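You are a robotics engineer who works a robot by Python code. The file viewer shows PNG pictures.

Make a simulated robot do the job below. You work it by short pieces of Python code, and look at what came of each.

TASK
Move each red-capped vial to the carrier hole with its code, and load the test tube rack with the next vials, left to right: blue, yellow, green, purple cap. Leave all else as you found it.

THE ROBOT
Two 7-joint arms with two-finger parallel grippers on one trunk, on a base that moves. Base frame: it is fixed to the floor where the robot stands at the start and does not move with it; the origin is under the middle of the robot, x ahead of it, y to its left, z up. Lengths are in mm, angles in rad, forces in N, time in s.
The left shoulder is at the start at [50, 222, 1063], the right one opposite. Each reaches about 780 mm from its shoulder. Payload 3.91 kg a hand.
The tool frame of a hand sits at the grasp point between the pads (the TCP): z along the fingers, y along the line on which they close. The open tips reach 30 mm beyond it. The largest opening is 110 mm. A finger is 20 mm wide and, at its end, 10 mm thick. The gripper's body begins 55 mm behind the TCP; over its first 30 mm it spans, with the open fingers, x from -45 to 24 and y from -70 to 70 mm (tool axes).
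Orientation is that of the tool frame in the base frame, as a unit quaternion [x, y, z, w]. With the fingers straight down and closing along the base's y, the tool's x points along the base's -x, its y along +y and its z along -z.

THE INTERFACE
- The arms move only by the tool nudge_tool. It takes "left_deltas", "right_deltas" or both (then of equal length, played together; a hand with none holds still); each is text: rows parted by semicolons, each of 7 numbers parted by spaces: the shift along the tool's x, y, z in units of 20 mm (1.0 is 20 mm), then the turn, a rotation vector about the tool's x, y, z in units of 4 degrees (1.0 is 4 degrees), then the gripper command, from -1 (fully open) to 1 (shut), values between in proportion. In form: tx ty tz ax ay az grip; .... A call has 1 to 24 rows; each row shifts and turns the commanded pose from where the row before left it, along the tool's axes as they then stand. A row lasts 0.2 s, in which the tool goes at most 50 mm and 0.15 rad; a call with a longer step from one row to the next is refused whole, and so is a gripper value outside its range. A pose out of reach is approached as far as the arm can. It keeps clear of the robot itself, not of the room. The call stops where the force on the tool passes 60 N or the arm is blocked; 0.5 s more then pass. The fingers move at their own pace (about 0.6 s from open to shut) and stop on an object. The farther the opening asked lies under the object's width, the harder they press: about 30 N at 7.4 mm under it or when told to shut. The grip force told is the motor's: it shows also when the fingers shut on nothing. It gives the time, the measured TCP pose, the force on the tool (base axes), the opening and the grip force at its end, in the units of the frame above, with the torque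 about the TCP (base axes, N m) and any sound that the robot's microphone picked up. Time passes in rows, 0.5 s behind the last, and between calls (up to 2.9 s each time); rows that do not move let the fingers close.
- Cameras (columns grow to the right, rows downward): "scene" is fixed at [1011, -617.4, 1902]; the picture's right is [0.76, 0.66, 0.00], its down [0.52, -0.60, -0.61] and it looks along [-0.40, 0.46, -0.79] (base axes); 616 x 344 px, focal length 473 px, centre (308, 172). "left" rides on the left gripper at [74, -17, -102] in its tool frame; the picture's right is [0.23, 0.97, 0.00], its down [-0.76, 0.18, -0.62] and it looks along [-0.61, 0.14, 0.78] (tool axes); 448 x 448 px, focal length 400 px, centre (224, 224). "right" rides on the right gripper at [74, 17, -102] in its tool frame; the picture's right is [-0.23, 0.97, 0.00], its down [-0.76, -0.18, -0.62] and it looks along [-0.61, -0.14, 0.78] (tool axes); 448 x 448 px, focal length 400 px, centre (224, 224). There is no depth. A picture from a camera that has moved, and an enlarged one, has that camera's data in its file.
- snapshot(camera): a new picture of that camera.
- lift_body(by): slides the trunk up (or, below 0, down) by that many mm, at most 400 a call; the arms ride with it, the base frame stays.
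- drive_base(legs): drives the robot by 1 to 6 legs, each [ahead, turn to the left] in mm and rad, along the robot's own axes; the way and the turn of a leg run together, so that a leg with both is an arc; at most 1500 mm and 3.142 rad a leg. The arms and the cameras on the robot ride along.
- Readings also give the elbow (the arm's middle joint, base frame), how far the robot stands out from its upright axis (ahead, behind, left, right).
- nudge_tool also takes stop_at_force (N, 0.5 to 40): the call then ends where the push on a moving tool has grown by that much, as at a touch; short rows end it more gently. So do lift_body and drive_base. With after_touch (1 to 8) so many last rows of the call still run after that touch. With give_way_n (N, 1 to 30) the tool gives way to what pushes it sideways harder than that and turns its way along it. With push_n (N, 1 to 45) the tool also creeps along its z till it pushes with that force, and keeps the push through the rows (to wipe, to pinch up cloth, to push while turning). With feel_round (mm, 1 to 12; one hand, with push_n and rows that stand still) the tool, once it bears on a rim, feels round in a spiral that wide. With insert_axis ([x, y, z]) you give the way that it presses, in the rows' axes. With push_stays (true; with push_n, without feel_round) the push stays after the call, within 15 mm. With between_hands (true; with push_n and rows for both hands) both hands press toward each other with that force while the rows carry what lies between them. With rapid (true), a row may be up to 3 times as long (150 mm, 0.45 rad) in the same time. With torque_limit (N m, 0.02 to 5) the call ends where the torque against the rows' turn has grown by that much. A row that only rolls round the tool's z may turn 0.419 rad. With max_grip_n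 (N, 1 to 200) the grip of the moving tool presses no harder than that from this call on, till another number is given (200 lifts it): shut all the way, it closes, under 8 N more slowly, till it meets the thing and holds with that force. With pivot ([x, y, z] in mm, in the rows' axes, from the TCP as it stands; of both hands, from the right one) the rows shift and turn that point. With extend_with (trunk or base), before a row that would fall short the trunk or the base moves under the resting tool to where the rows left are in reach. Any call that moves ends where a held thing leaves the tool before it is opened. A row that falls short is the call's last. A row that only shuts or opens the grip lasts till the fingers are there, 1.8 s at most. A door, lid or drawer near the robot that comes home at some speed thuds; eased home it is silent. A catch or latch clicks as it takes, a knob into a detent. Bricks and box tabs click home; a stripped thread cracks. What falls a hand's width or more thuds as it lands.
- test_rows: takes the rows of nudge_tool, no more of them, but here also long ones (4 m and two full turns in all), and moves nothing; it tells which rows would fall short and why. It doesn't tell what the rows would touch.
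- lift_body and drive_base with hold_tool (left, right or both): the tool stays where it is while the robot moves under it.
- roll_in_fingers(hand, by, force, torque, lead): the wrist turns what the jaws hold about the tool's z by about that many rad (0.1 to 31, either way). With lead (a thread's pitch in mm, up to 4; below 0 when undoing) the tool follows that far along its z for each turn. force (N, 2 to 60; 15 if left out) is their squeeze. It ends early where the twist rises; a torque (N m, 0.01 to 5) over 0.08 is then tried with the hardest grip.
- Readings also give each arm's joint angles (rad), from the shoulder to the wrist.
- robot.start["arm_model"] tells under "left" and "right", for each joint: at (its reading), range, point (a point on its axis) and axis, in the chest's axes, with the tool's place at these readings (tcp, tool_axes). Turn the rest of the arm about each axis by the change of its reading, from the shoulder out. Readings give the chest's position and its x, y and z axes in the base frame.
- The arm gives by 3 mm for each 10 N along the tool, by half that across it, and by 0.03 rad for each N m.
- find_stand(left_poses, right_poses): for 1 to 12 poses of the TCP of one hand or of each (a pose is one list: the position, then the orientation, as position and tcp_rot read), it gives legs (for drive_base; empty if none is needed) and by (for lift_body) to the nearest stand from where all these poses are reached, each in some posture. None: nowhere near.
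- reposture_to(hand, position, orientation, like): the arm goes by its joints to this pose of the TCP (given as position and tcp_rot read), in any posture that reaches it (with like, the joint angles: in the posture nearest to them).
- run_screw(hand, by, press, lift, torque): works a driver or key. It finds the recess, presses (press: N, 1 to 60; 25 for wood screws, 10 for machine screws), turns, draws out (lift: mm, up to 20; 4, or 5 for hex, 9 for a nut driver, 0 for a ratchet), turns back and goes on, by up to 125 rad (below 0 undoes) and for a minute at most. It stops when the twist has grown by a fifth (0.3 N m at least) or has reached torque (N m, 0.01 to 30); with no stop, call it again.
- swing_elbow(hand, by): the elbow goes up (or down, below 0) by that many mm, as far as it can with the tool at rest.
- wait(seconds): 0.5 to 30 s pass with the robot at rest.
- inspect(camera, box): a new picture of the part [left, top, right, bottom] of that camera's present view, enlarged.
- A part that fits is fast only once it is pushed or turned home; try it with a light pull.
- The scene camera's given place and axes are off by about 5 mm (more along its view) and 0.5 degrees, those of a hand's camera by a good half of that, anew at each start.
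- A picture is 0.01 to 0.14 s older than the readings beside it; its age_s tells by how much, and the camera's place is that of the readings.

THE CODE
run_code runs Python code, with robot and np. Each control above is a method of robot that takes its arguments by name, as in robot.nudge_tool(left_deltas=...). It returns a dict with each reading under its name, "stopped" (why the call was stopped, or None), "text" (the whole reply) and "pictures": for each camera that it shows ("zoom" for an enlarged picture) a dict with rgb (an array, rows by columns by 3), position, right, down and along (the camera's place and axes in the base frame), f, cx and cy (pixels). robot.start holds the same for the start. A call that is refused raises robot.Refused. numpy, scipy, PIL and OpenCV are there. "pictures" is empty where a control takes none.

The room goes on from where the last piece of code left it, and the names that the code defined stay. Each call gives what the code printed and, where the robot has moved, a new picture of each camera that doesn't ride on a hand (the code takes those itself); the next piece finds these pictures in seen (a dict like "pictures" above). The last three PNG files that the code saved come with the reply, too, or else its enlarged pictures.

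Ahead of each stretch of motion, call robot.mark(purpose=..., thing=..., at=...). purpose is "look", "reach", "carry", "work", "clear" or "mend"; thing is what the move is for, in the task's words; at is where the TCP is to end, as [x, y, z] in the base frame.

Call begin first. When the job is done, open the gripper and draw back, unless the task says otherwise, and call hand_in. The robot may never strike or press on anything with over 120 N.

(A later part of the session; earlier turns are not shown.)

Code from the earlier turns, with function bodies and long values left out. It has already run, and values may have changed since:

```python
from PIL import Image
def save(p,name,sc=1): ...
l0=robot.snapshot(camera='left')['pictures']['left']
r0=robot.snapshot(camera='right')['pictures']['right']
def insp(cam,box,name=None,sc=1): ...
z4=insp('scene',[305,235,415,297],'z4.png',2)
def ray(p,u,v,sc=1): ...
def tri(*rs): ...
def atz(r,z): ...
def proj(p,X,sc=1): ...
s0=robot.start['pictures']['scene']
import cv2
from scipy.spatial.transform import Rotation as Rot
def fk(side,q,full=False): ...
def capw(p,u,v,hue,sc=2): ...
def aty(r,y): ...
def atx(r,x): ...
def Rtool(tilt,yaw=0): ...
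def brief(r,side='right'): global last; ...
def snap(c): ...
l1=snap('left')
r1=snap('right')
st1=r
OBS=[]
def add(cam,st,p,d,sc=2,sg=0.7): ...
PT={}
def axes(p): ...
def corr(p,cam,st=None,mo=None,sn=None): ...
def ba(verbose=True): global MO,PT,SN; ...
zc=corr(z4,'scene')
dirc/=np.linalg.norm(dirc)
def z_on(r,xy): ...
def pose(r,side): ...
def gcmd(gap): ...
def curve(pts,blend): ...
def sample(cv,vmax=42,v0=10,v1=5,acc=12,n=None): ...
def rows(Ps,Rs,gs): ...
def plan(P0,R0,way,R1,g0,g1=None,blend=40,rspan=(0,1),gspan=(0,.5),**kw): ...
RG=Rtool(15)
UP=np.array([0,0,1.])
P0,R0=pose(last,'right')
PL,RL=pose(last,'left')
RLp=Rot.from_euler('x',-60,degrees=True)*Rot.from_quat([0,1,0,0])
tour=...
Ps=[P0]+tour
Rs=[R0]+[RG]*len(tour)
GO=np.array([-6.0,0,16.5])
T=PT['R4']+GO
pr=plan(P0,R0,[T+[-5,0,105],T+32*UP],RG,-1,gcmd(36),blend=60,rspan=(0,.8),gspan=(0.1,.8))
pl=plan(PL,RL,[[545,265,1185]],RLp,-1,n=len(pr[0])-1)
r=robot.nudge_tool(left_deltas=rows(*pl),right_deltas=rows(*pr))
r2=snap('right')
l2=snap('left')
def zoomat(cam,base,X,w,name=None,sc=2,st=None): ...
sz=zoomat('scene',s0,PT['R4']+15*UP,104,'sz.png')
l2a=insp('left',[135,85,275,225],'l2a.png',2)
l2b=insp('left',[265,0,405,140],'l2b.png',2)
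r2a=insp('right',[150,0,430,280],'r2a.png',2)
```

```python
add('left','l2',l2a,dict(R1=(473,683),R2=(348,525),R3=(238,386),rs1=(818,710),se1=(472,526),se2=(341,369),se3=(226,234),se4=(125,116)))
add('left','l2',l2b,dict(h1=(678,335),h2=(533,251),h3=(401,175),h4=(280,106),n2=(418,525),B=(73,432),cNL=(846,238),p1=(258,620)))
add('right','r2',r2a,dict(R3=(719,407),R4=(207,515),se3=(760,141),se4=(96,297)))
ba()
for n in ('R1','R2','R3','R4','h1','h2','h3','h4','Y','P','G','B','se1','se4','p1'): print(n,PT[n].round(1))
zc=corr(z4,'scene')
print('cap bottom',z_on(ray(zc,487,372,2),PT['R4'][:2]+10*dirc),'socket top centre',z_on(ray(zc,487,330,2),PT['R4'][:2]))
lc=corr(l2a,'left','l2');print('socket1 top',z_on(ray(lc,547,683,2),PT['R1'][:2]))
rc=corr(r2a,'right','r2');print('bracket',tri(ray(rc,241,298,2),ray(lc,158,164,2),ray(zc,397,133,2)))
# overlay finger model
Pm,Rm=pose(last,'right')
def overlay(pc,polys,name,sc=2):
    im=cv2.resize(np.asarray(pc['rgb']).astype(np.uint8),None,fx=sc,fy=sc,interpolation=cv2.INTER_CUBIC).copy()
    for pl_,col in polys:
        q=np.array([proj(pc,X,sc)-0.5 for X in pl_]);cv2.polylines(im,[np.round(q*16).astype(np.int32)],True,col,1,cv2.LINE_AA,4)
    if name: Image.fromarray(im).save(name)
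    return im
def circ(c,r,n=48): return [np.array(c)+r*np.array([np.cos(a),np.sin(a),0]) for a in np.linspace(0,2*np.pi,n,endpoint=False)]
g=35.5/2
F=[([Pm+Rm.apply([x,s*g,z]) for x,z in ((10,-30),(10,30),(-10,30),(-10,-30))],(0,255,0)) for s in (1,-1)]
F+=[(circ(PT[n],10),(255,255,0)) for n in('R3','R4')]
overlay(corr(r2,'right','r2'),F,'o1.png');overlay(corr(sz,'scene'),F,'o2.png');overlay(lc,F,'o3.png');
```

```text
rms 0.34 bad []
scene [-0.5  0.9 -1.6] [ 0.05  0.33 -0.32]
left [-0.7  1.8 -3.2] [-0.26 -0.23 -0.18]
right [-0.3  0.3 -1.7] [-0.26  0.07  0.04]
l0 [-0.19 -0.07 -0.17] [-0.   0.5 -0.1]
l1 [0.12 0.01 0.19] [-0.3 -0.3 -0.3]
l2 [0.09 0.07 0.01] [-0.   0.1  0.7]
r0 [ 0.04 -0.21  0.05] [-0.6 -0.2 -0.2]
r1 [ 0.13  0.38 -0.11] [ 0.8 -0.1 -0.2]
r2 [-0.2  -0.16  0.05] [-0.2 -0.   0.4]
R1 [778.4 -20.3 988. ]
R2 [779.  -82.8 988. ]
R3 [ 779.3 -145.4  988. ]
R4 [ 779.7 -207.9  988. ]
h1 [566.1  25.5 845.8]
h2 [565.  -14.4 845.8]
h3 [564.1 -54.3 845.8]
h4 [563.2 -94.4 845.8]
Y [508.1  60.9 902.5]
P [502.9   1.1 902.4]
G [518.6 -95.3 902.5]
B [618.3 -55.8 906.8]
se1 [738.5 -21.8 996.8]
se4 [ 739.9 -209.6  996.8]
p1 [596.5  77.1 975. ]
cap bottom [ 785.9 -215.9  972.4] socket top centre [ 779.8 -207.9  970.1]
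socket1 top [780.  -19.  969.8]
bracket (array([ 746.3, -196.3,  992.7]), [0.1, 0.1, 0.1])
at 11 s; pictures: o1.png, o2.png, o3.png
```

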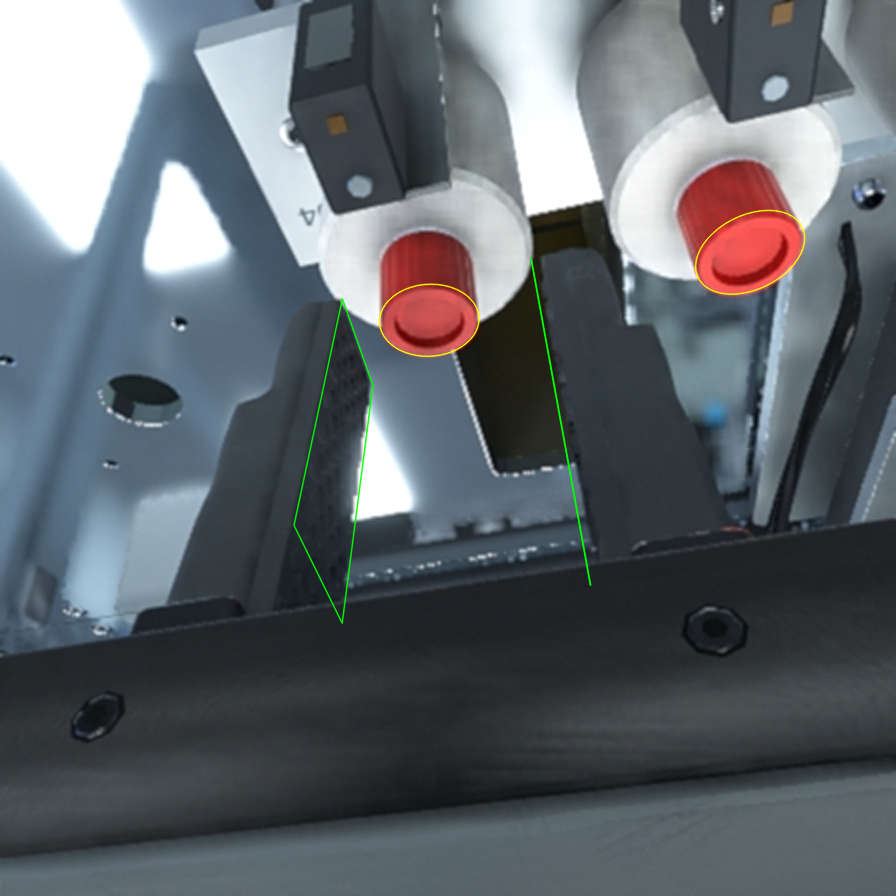

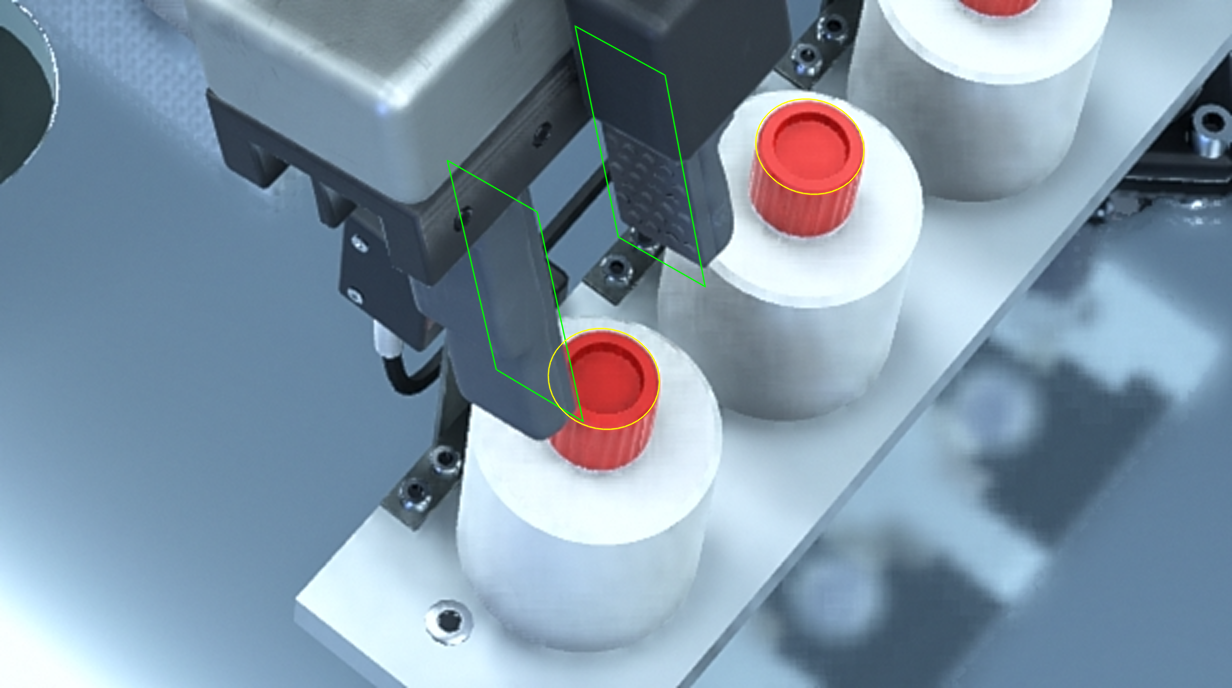

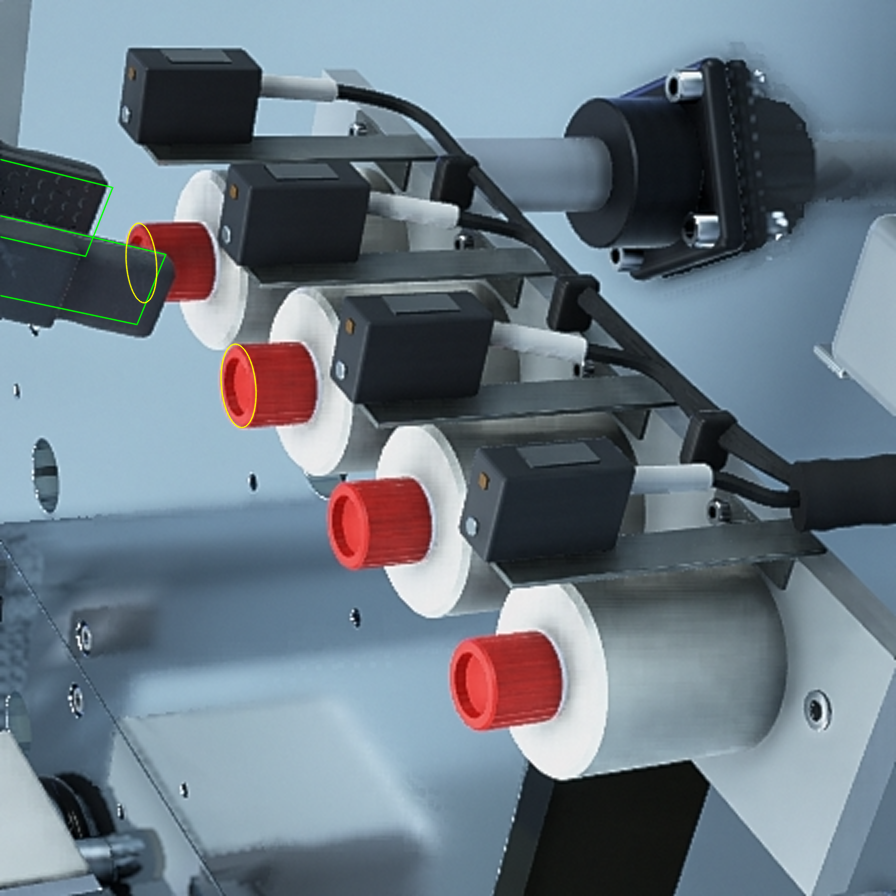

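```python
st2=last
for side,prs in (('left',[(robot.start,l0),(st1,l1),(st2,l2)]),('right',[(robot.start,r0),(st1,r1),(st2,r2)])):
    for s,p in prs:
        P,R=pose(s,side)
        Pf,Af=fk(side,s[side+'_joint angles']);Ac=np.array(s['chest axes']).T
        print(side,R.inv().apply(p['position']-P).round(1),R.inv().apply(p['along']).round(4),R.inv().apply(p['right']).round(4),'fk-read',(Ac@Pf+s['chest position']-P).round(1))
```

```text
left [  73.4  -16.1 -103.6] [-0.6083  0.1404  0.7812] [0.2266 0.974  0.0013] fk-read [ 0.4 -0.2 -0.5]
left [  73.4  -15.5 -103.8] [-0.607   0.1414  0.782 ] [2.272e-01 9.738e-01 3.000e-04] fk-read [-0.9  0.8  0.6]
left [  73.9  -19.  -103.5] [-0.6072  0.1417  0.7818] [ 0.2258  0.9742 -0.0013] fk-read [-0.5 -1.5  0. ]
right [  72.9   18.1 -102. ] [-0.6041 -0.1417  0.7842] [-0.2271  0.9739  0.0011] fk-read [ 0.9 -1.1 -0.2]
right [  75.    17.1 -101.9] [-0.6052 -0.142   0.7833] [-0.225   0.9744  0.0029] fk-read [-1.3 -0.4  0.1]
right [  74.3   17.9 -101.7] [-0.6069 -0.143   0.7818] [-0.2275  0.9738  0.0014] fk-read [-0.3 -0.9  0.9]
at 11 s; pictures: none, as the robot has not moved
```

```python
CP=np.array([767.1,-203.6,1024.1]);CR=RG;CG=gcmd(36)
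OFF=np.array([0,-0.7,0])
def L(x): return [float(v) for v in np.round(x,1)]
def go(way,R1=None,gap=None,tail=(),opts=None,pre=(),**kw):
    """one flowing move of the right hand; pre/tail: grip values of rows that stand still"""
    global CP,CR,CG
    R1=CR if R1 is None else R1
    g0=pre[-1] if len(pre) else CG
    Ps,Rs,gs=plan(CP,CR,way,R1,g0,None if gap is None else gcmd(gap),**kw)
    for g in pre[::-1]: Ps.insert(1,CP);Rs.insert(1,CR);gs.insert(1,g)
    for g in tail: Ps.append(Ps[-1]);Rs.append(Rs[-1]);gs.append(g)
    r=robot.nudge_tool(right_deltas=rows(Ps,Rs,gs),**(opts or {}))
    CP,CR,CG=Ps[-1],Rs[-1],gs[-1]
    global last;last=r
    P,R=pose(r,'right')
    print('rows',len(Ps)-1,'t',r['t'],'stop',r['stopped'],'pos',P,'err',(P-CP).round(1),((R*CR.inv()).as_rotvec()*1000).round(0),'F',r['right_wrist_force'],'gap',r['right_finger_gap'],'grip',r['right_grasp_force'],{k:r[k] for k in r if k not in st2})
    if r['stopped']: CP=P
    return r
T=PT['R4']+GO+OFF
r=go([T+14*UP,T],blend=8,vmax=12,tail=[1],opts=dict(max_grip_n=20))
r3=snap('right');save(r3,'r3.png',2)
sz=zoomat('scene',s0,PT['R4']+15*UP,104,'sz.png');lz_=zoomat('left',l2,PT['R4'],76,'lz.png',st='l2')
```

```text
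rows 4 t 12.6 stop None pos [ 774.5 -207.2 1002.8] err [ 0.8  1.4 -1.7] [-2.  3. -0.] F [-0.5, 0.0, 0.5] gap 19.1 grip 17.2 {}
at 13 s; pictures: scene, r3.png, sz.png, lz.png
```

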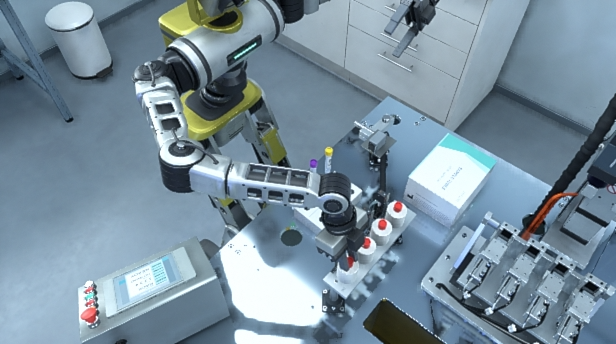

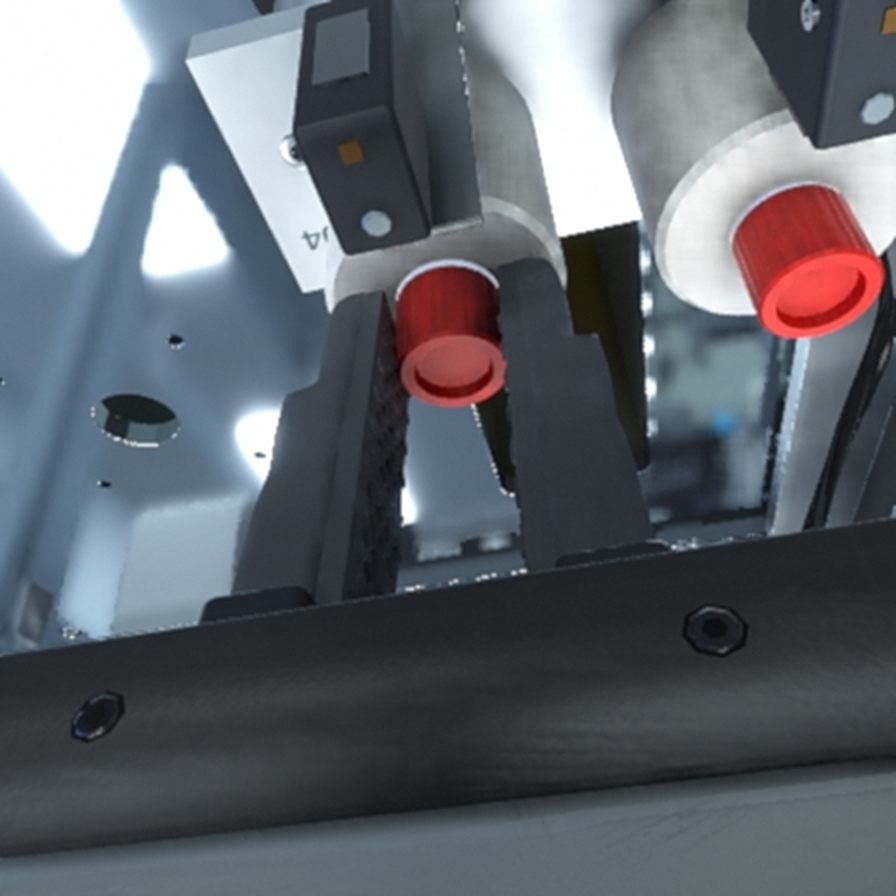

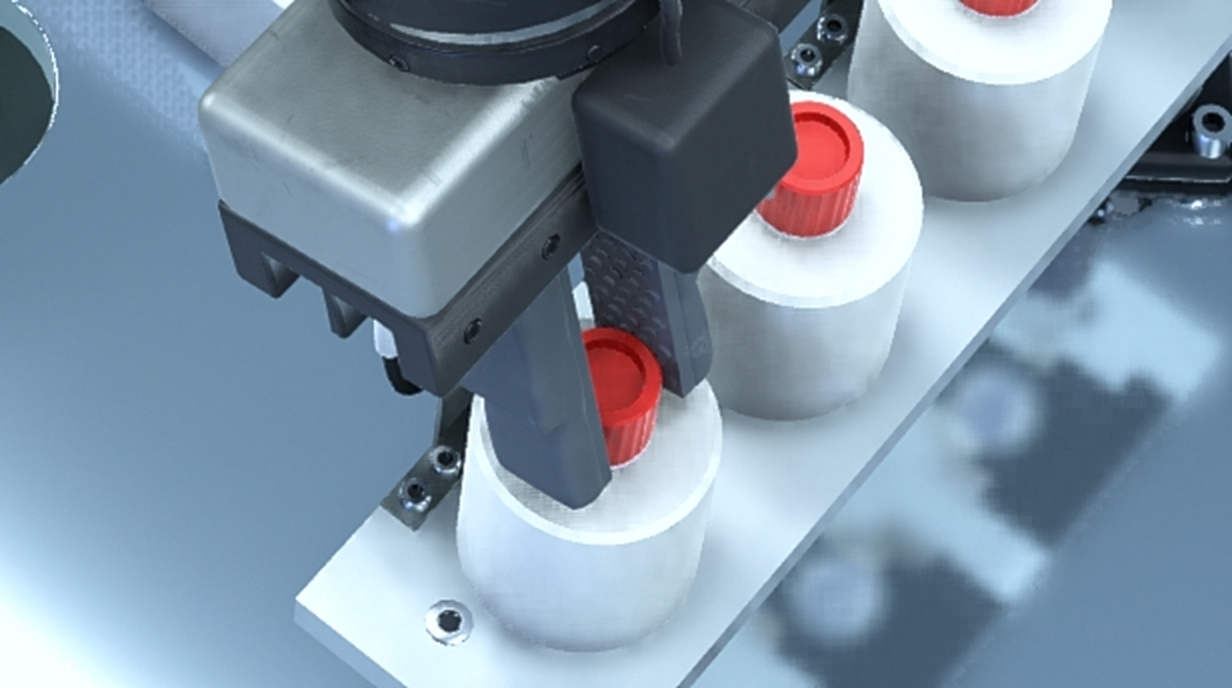

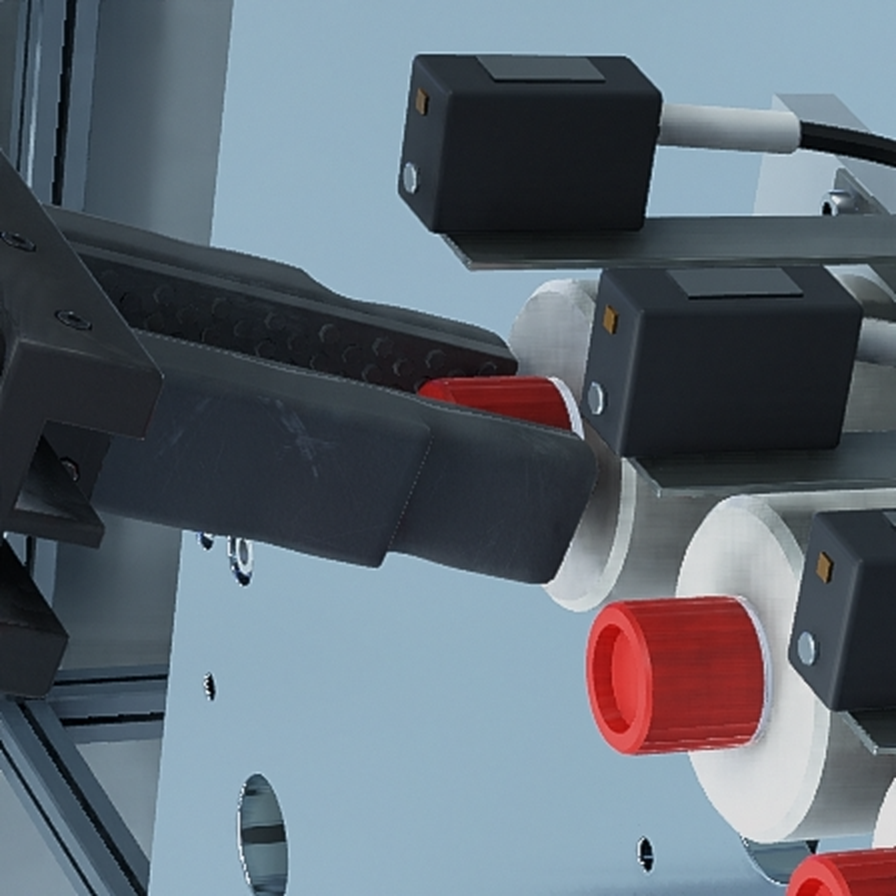

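```python
CP=CP+[0,0.7,-0.5]
GRASP={'R4':CP.copy()}
W=np.array([705,-170,CP[2]+126])
robot.mark(purpose='carry',thing='red-capped vial',at=L(W))
r=go([CP+126*UP,W],blend=[(30,20)],vmax=32,v0=6,acc=8)
def views(X,ws=(104,76,200),name='v.png',rot=False):
    global rp,V
    rp=snap('right')
    a=zoomat('scene',s0,X,ws[0]);b=zoomat('left',l2,X,ws[1],st='l2');c=zoomat('right',rp,X,ws[2])
    V=dict(scene=a,left=b,right=c)
    A=np.asarray(a['rgb'])[:,136:480];ims=[cv2.resize(np.asarray(i).astype(np.uint8),(600,600),interpolation=cv2.INTER_CUBIC) for i in (A,b['rgb'],c['rgb'])]
    Image.fromarray(np.hstack(ims)).save(name)
views(CP-GO-55*UP)
k4s=zoomat('scene',s0,PT['R4']-18*UP,104,'k4s.png');k4l=zoomat('left',l2,PT['R4']-18*UP,76,st='l2');k4r=zoomat('right',rp,PT['R4']-18*UP,90)
r4=rp;save(r4,'r4.png',2)
```

```text
rows 10 t 15.1 stop None pos [ 706.5 -170.8 1131.3] err [ 1.5 -0.8  1.3] [-2.  3. -2.] F [0.1, -0.1, -0.3] gap 19.1 grip 17.3 {}
at 15 s; pictures: scene, v.png, k4s.png, r4.png
```

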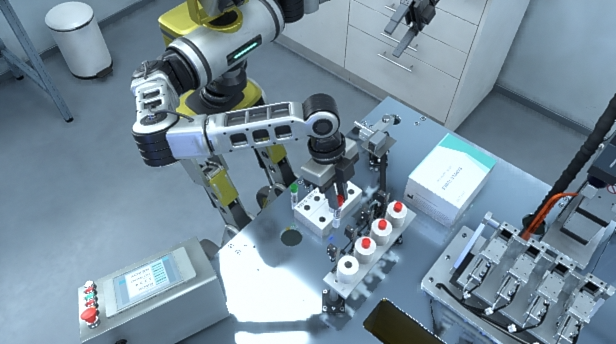

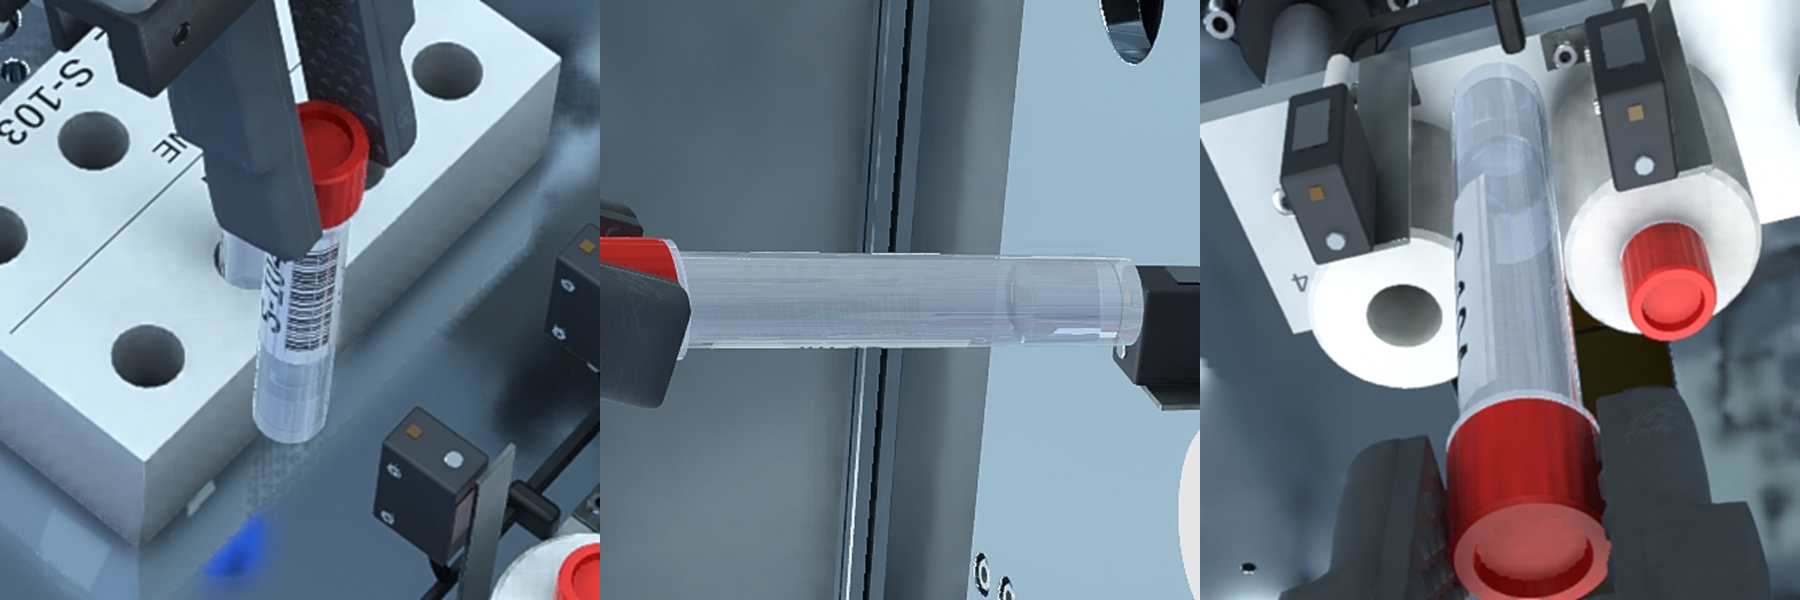

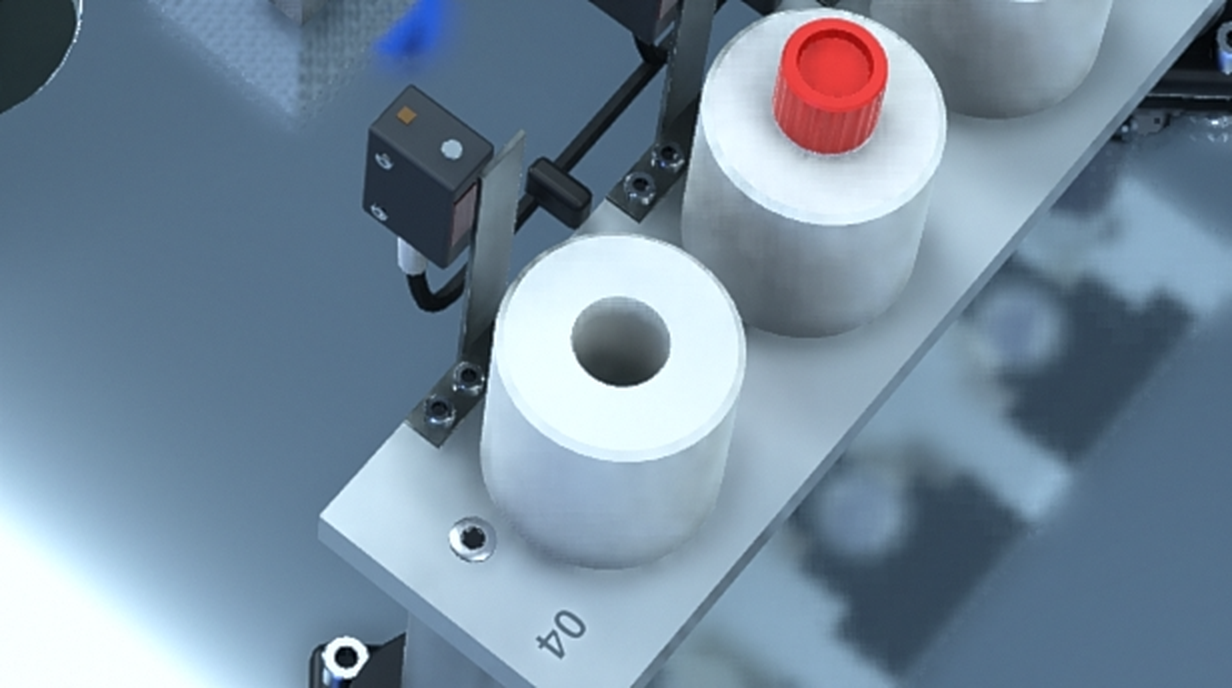

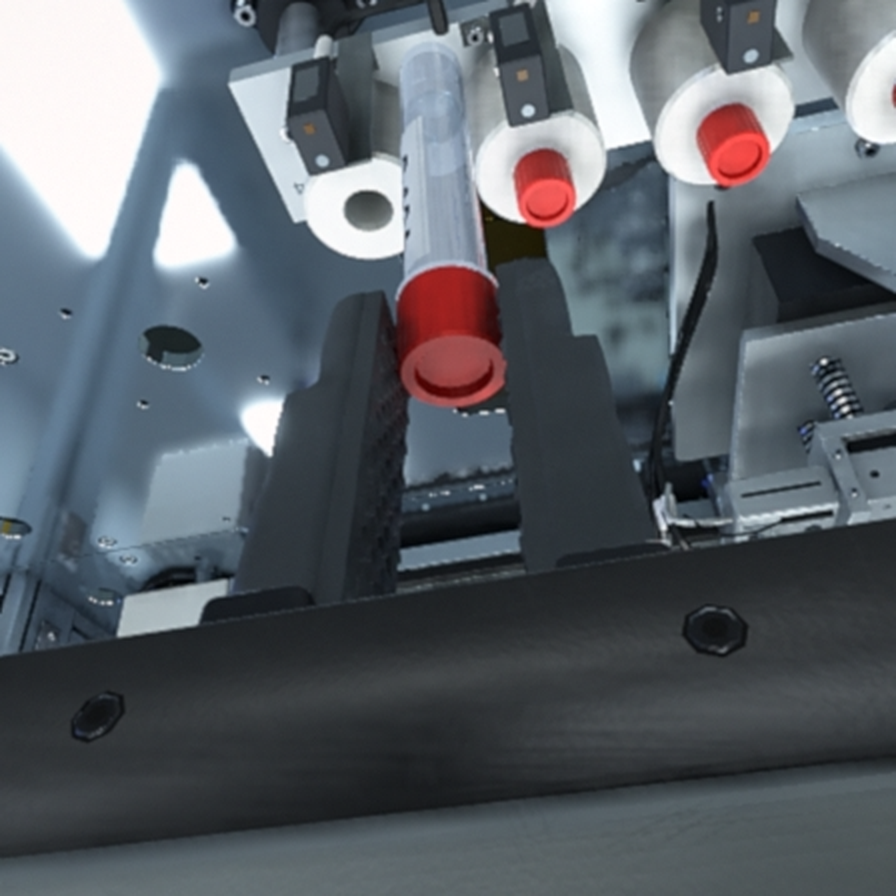

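```python
def projn(p,X):
    d=X-p['position'];w=d@p['along']
    return p['cx']+p['f']*(d@p['right'])/w,p['cy']+p['f']*(d@p['down'])/w
def unwrap(pc,top,bot,rad=8.05,half=85,res=10):
    ax=(top-bot);Ln=np.linalg.norm(ax);ax/=Ln
    dv=pc['position']-top;a0=np.arctan2(dv[1],dv[0])
    s=np.arange(20,88,1/res);a=a0+np.arange(-np.radians(half),np.radians(half),1/res/rad)
    S,Aa=np.meshgrid(s,a)
    X=bot+S[...,None]*ax+rad*np.stack([np.cos(Aa),np.sin(Aa),0*Aa],-1)
    u,v=projn(pc,X)
    return cv2.remap(np.asarray(pc['rgb']).astype(np.uint8),(u-.5).astype(np.float32),(v-.5).astype(np.float32),cv2.INTER_CUBIC)
def vialpolys(top,bot): return [(circ(top,9.75),(255,255,0)),(circ(bot,8),(0,255,0))]
top=CP-GO+[0.5,0,0];bot=top-101.5*UP
def avg(cam,base,X,w,n=4,st=None):
    ps=[zoomat(cam,base,X,w,st=st) for _ in range(n)];p=dict(ps[0]);p['rgb']=np.mean([q['rgb'] for q in ps],0).astype(np.uint8);return p
a=avg('scene',s0,top-50*UP,70);c=avg('right',rp,top-45*UP,110)
ac=corr(a,'scene');cc=corr(c,'right')
overlay(ac,vialpolys(top,bot),'o1.png');save(c,'o2.png',2)
Image.fromarray(np.vstack([unwrap(ac,top,bot),unwrap(cc,top,bot)])).save('u.png')
```

```text
at 15 s; pictures: o1.png, o2.png, u.png
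```

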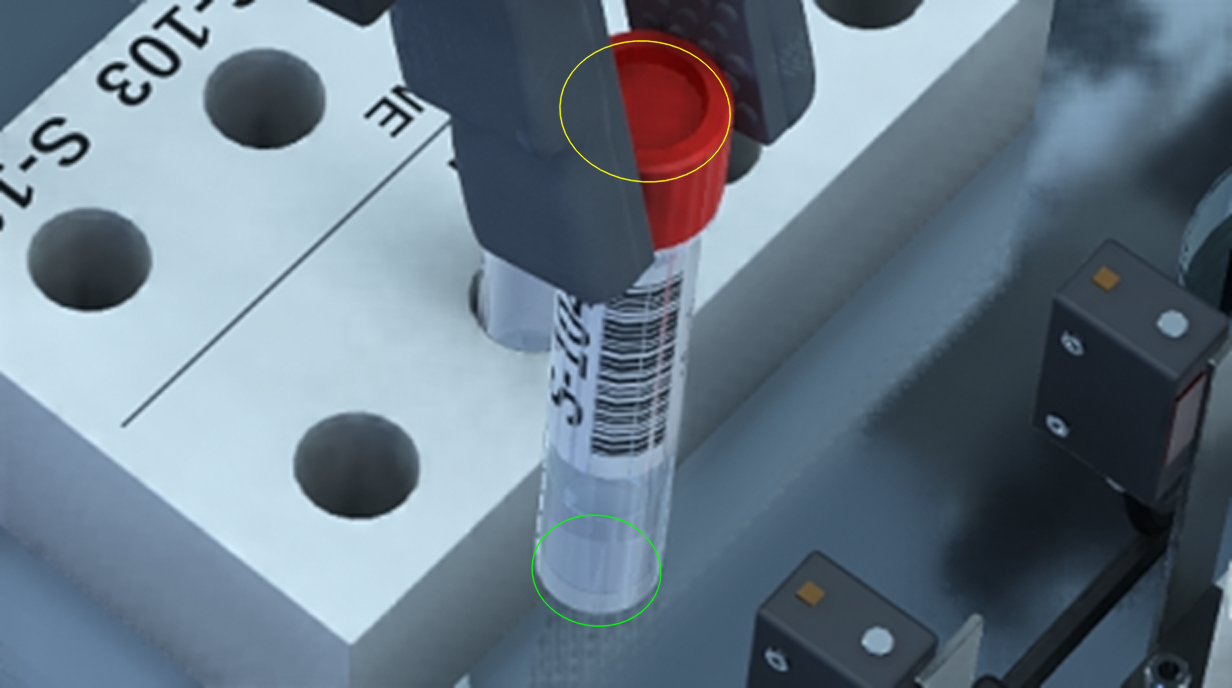

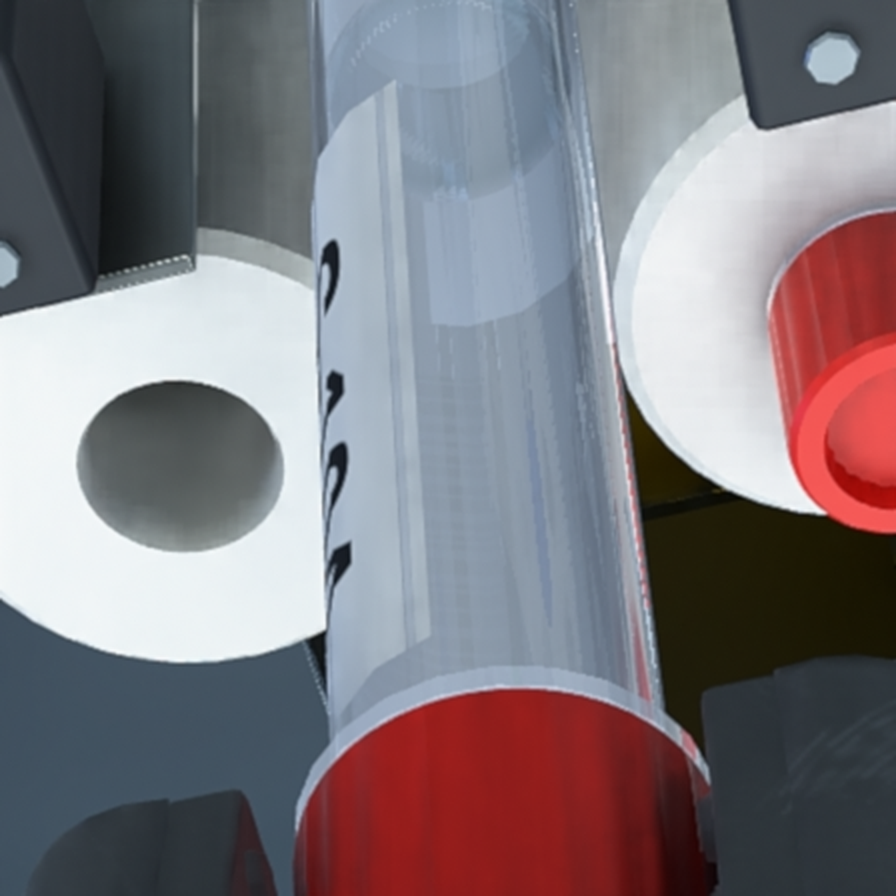

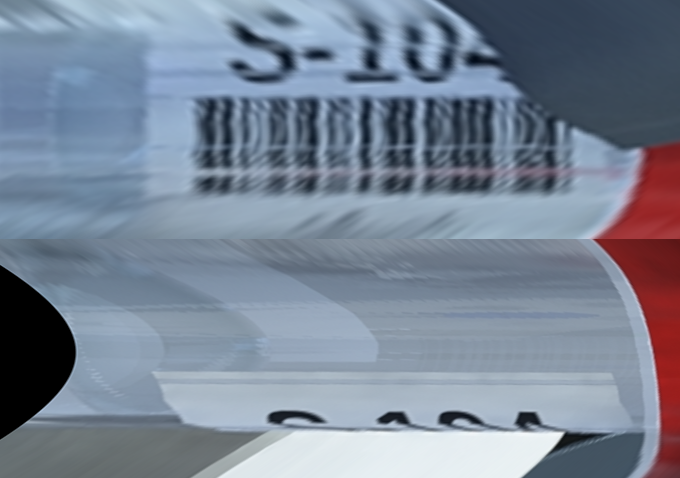

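```python
add('right','r4',c,dict(K4=(180,465),se3=(832,58)))
add('right','r4',r4,dict(R3=(547,203),R2=(738,158),se2=(752,57),se4=(322,161)))
add('scene','s',k4s,dict(K4=(620.5,341)))
ba(False);print(PT['K4'],PT['R4'],PT['h4'])
VL=101.5
def rect(pc,Hc,res=12,w=22,z0=-14,z1=48):
    dv=(Hc-pc['position'])*[1,1,0];dv/=np.linalg.norm(dv);e=np.array([dv[1],-dv[0],0])
    s=(np.arange(2*w*res)+.5)/res-w;z=z1-(np.arange((z1-z0)*res)+.5)/res
    S,Z=np.meshgrid(s,z);X=Hc+S[...,None]*e+Z[...,None]*UP
    u,v=projn(pc,X)
    im=cv2.remap(np.asarray(pc['rgb']).astype(np.uint8),(u-.5).astype(np.float32),(v-.5).astype(np.float32),cv2.INTER_CUBIC)
    for x in(-8,8):
        for y in range(0,im.shape[0],40): cv2.line(im,(int((x+w)*res),y),(int((x+w)*res),y+12),(255,0,255),1)
    return im,e
def align(Hc,name='al.png'):
    global rp,ES,AL
    rp=snap('right');ims=[];ES=[];AL={}
    for cam,base,st,w in (('scene',s0,None,70),('left',l2,'l2',76),('right',rp,None,110)):
        p=avg(cam,base,Hc+16*UP,w,n=2,st=st);AL[cam]=p
        if cam=='left':
            for k in('position','right','down','along'): p[k]=l2[k]
        im,e=rect(corr(p,cam,st),Hc);ims.append(im);ES.append(e)
    Image.fromarray(np.hstack(ims)).save(name);print('image right dirs',[e[:2].round(2) for e in ES],'centres at 264, 792, 1320; 12 px/mm')
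HOFF=np.array([0.3,0.5,1.5])  # held cap top = CP-GO+HOFF
Tg=PT['h4']+(VL+8)*UP+GO-HOFF
robot.mark(purpose='carry',thing='red-capped vial S-104',at=L(Tg-48*UP))
r=go([Tg+70*UP,Tg],blend=[(70,50)],vmax=38)
views(CP-GO-55*UP);align(PT['h4'])
```

```text
rms 0.35 bad []
[ 780.17140261 -207.64036337  969.726535  ] [ 780.20108582 -207.78588165  987.94454851] [563.51855186 -94.44714514 845.69382068]
rows 10 t 17.7 stop None pos [558.7 -95.9 969.3] err [ 1.5 -1.  -0.9] [-2.  3. -0.] F [-0.6, -0.3, -0.2] gap 19.1 grip 17.4 {}
image right dirs [array([0.76, 0.65]), array([-0.98, -0.2 ]), array([-0.15, -0.99])] centres at 264, 792, 1320; 12 px/mm
at 18 s; pictures: scene, v.png, al.png
```

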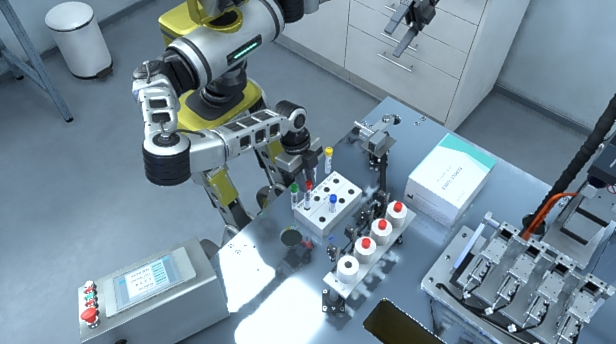

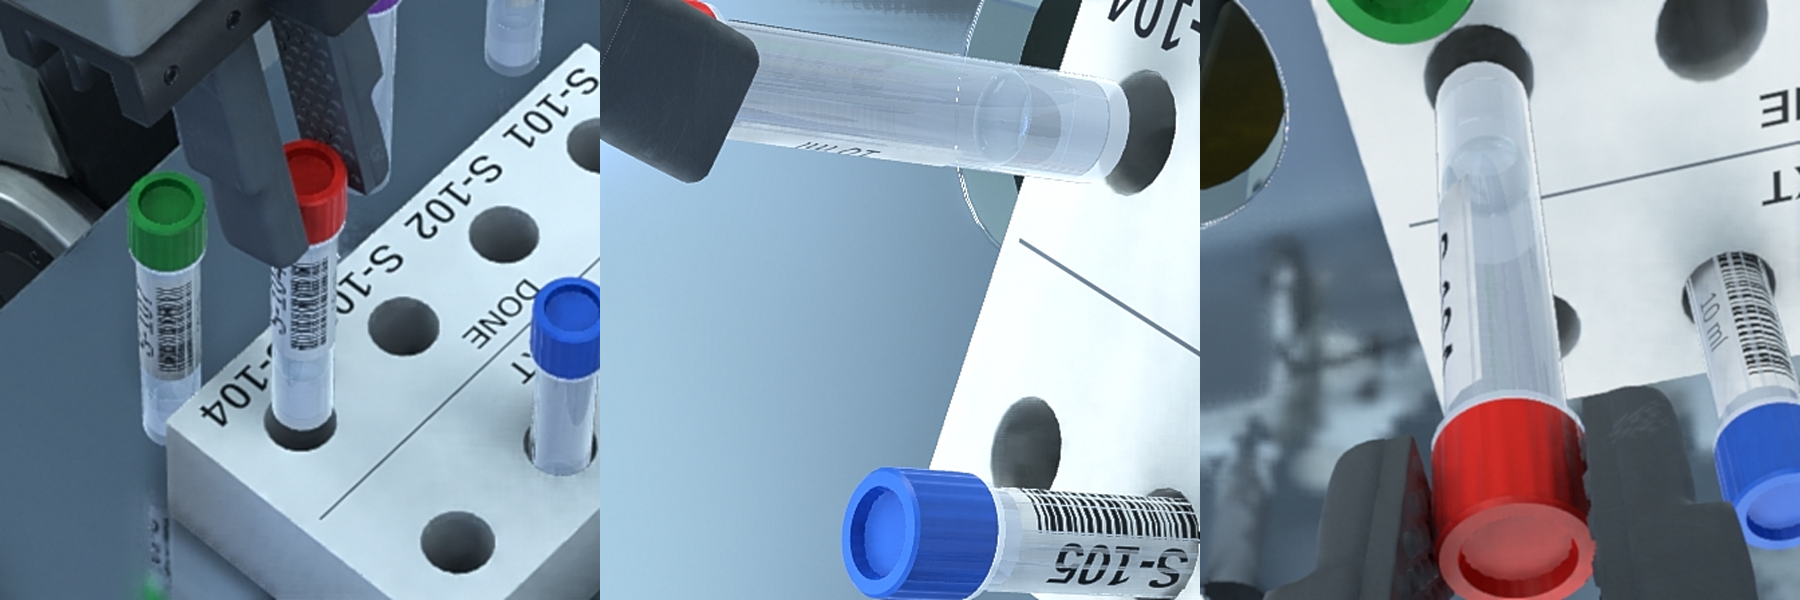

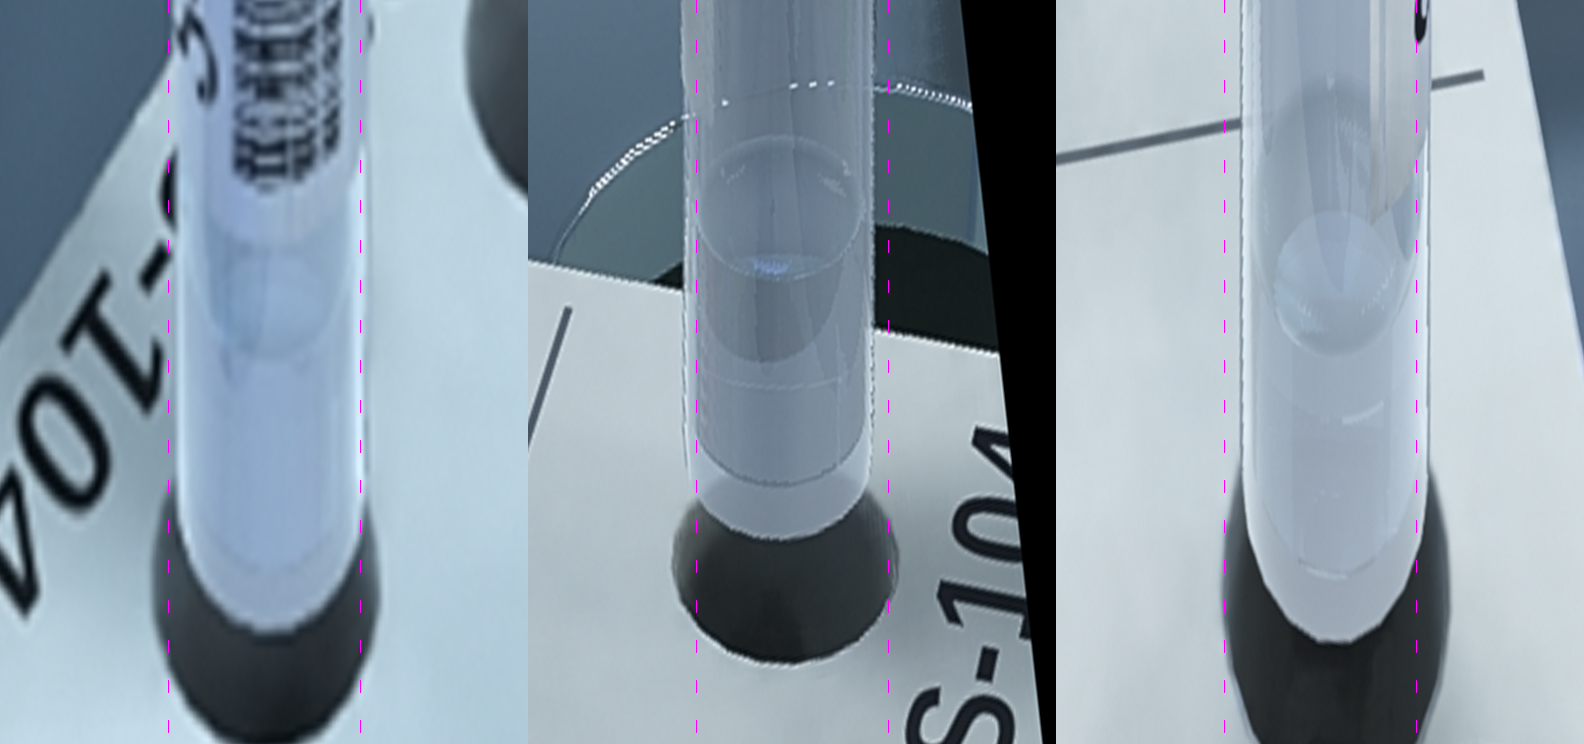

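```python
def insert(dx,dy,depth,F=5):
    d=np.array([dx,dy,0])
    return go([CP+d-5*UP,CP+d-depth*UP],blend=2,vmax=5,v0=4,v1=1.0,acc=2,opts=dict(stop_at_force=F))
r=insert(-0.5,0,49.3)
views(CP-GO-40*UP)
```

```text
rows 12 t 20.4 stop None pos [558.  -94.  921.3] err [1.3 0.9 0.4] [-2.  3. -0.] F [0.1, -0.1, 0.7] gap 19.1 grip 17.5 {}
at 20 s; pictures: scene, v.png
```

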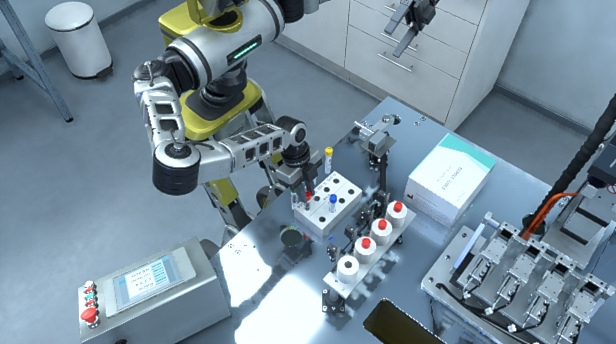

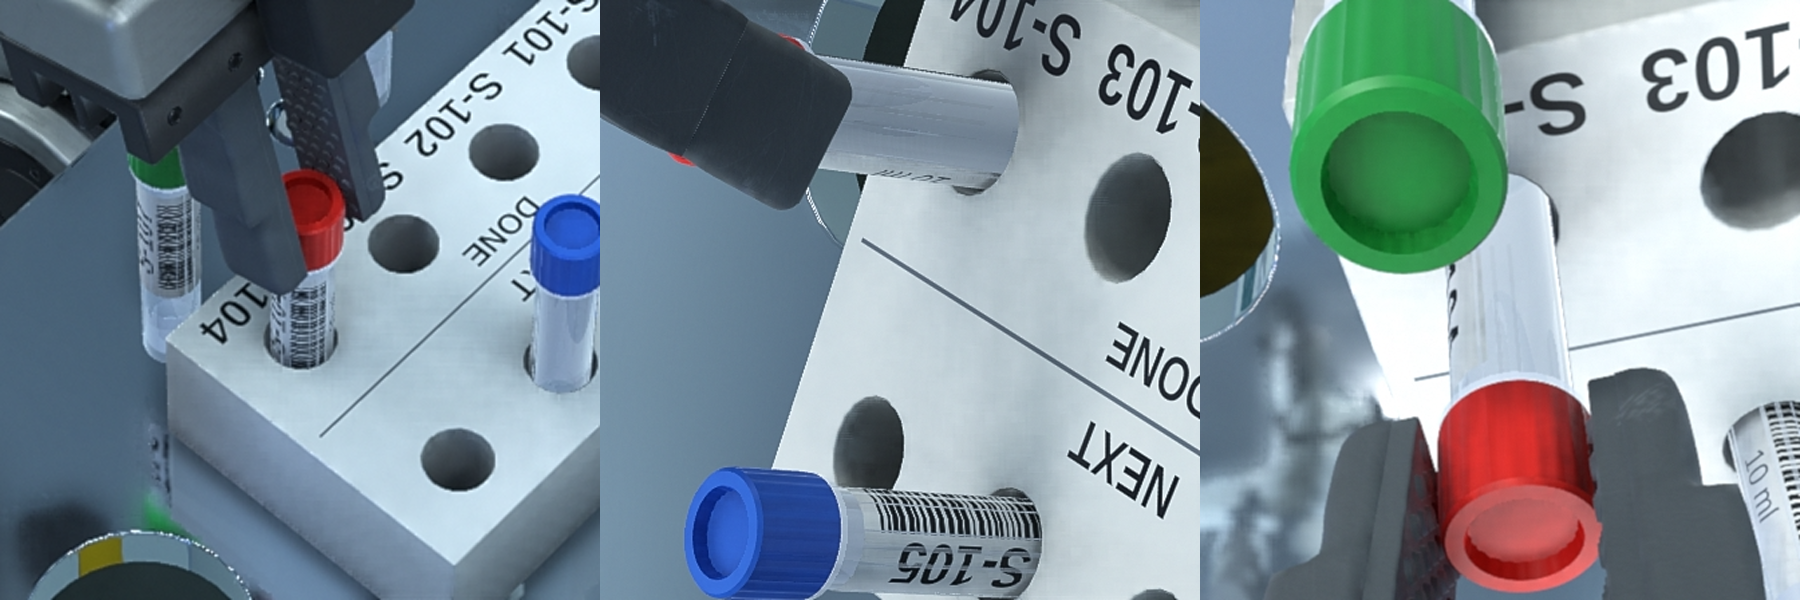

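```python
ZH=CP[2]
def release(thing,gap=29,up=36):
    robot.mark(purpose='clear',thing=thing,at=L(CP+up*UP))
    return go([CP+up*UP],pre=[gcmd(gap)],vmax=25,v0=8,v1=12)
def grasp_pose(top): return np.array(top)+GO+[-0.3,-0.7,-0.5]
def reach_rack(n):
    T=grasp_pose(PT[n]);robot.mark(purpose='reach',thing='red-capped vial',at=L(T))
    r=go([[680,T[1],1060],[T[0],T[1],1060],T],gap=34,blend=[(70,45),(30,36)],vmax=40,v1=4,tail=[1]);GRASP[n]=CP.copy();return r
r=release('red-capped vial S-104')
r5=snap('right')
r=reach_rack('R3')
views(CP-GO-20*UP);sz=zoomat('scene',s0,PT['h3']+25*UP,104,'sz.png')
```

```text
rows 4 t 21.9 stop None pos [558.  -96.  956.5] err [ 1.3 -1.1 -0.4] [-2.  3. -2.] F [0.6, 0.2, 0.1] gap 29.4 grip 0.2 {}
rows 12 t 25.5 stop None pos [ 775.  -146.1 1004.8] err [ 1.6 -0.3  0.8] [-2.  3. -2.] F [-0.5, 0.1, -0.2] gap 19.7 grip 17.5 {}
at 26 s; pictures: scene, v.png, sz.png
```

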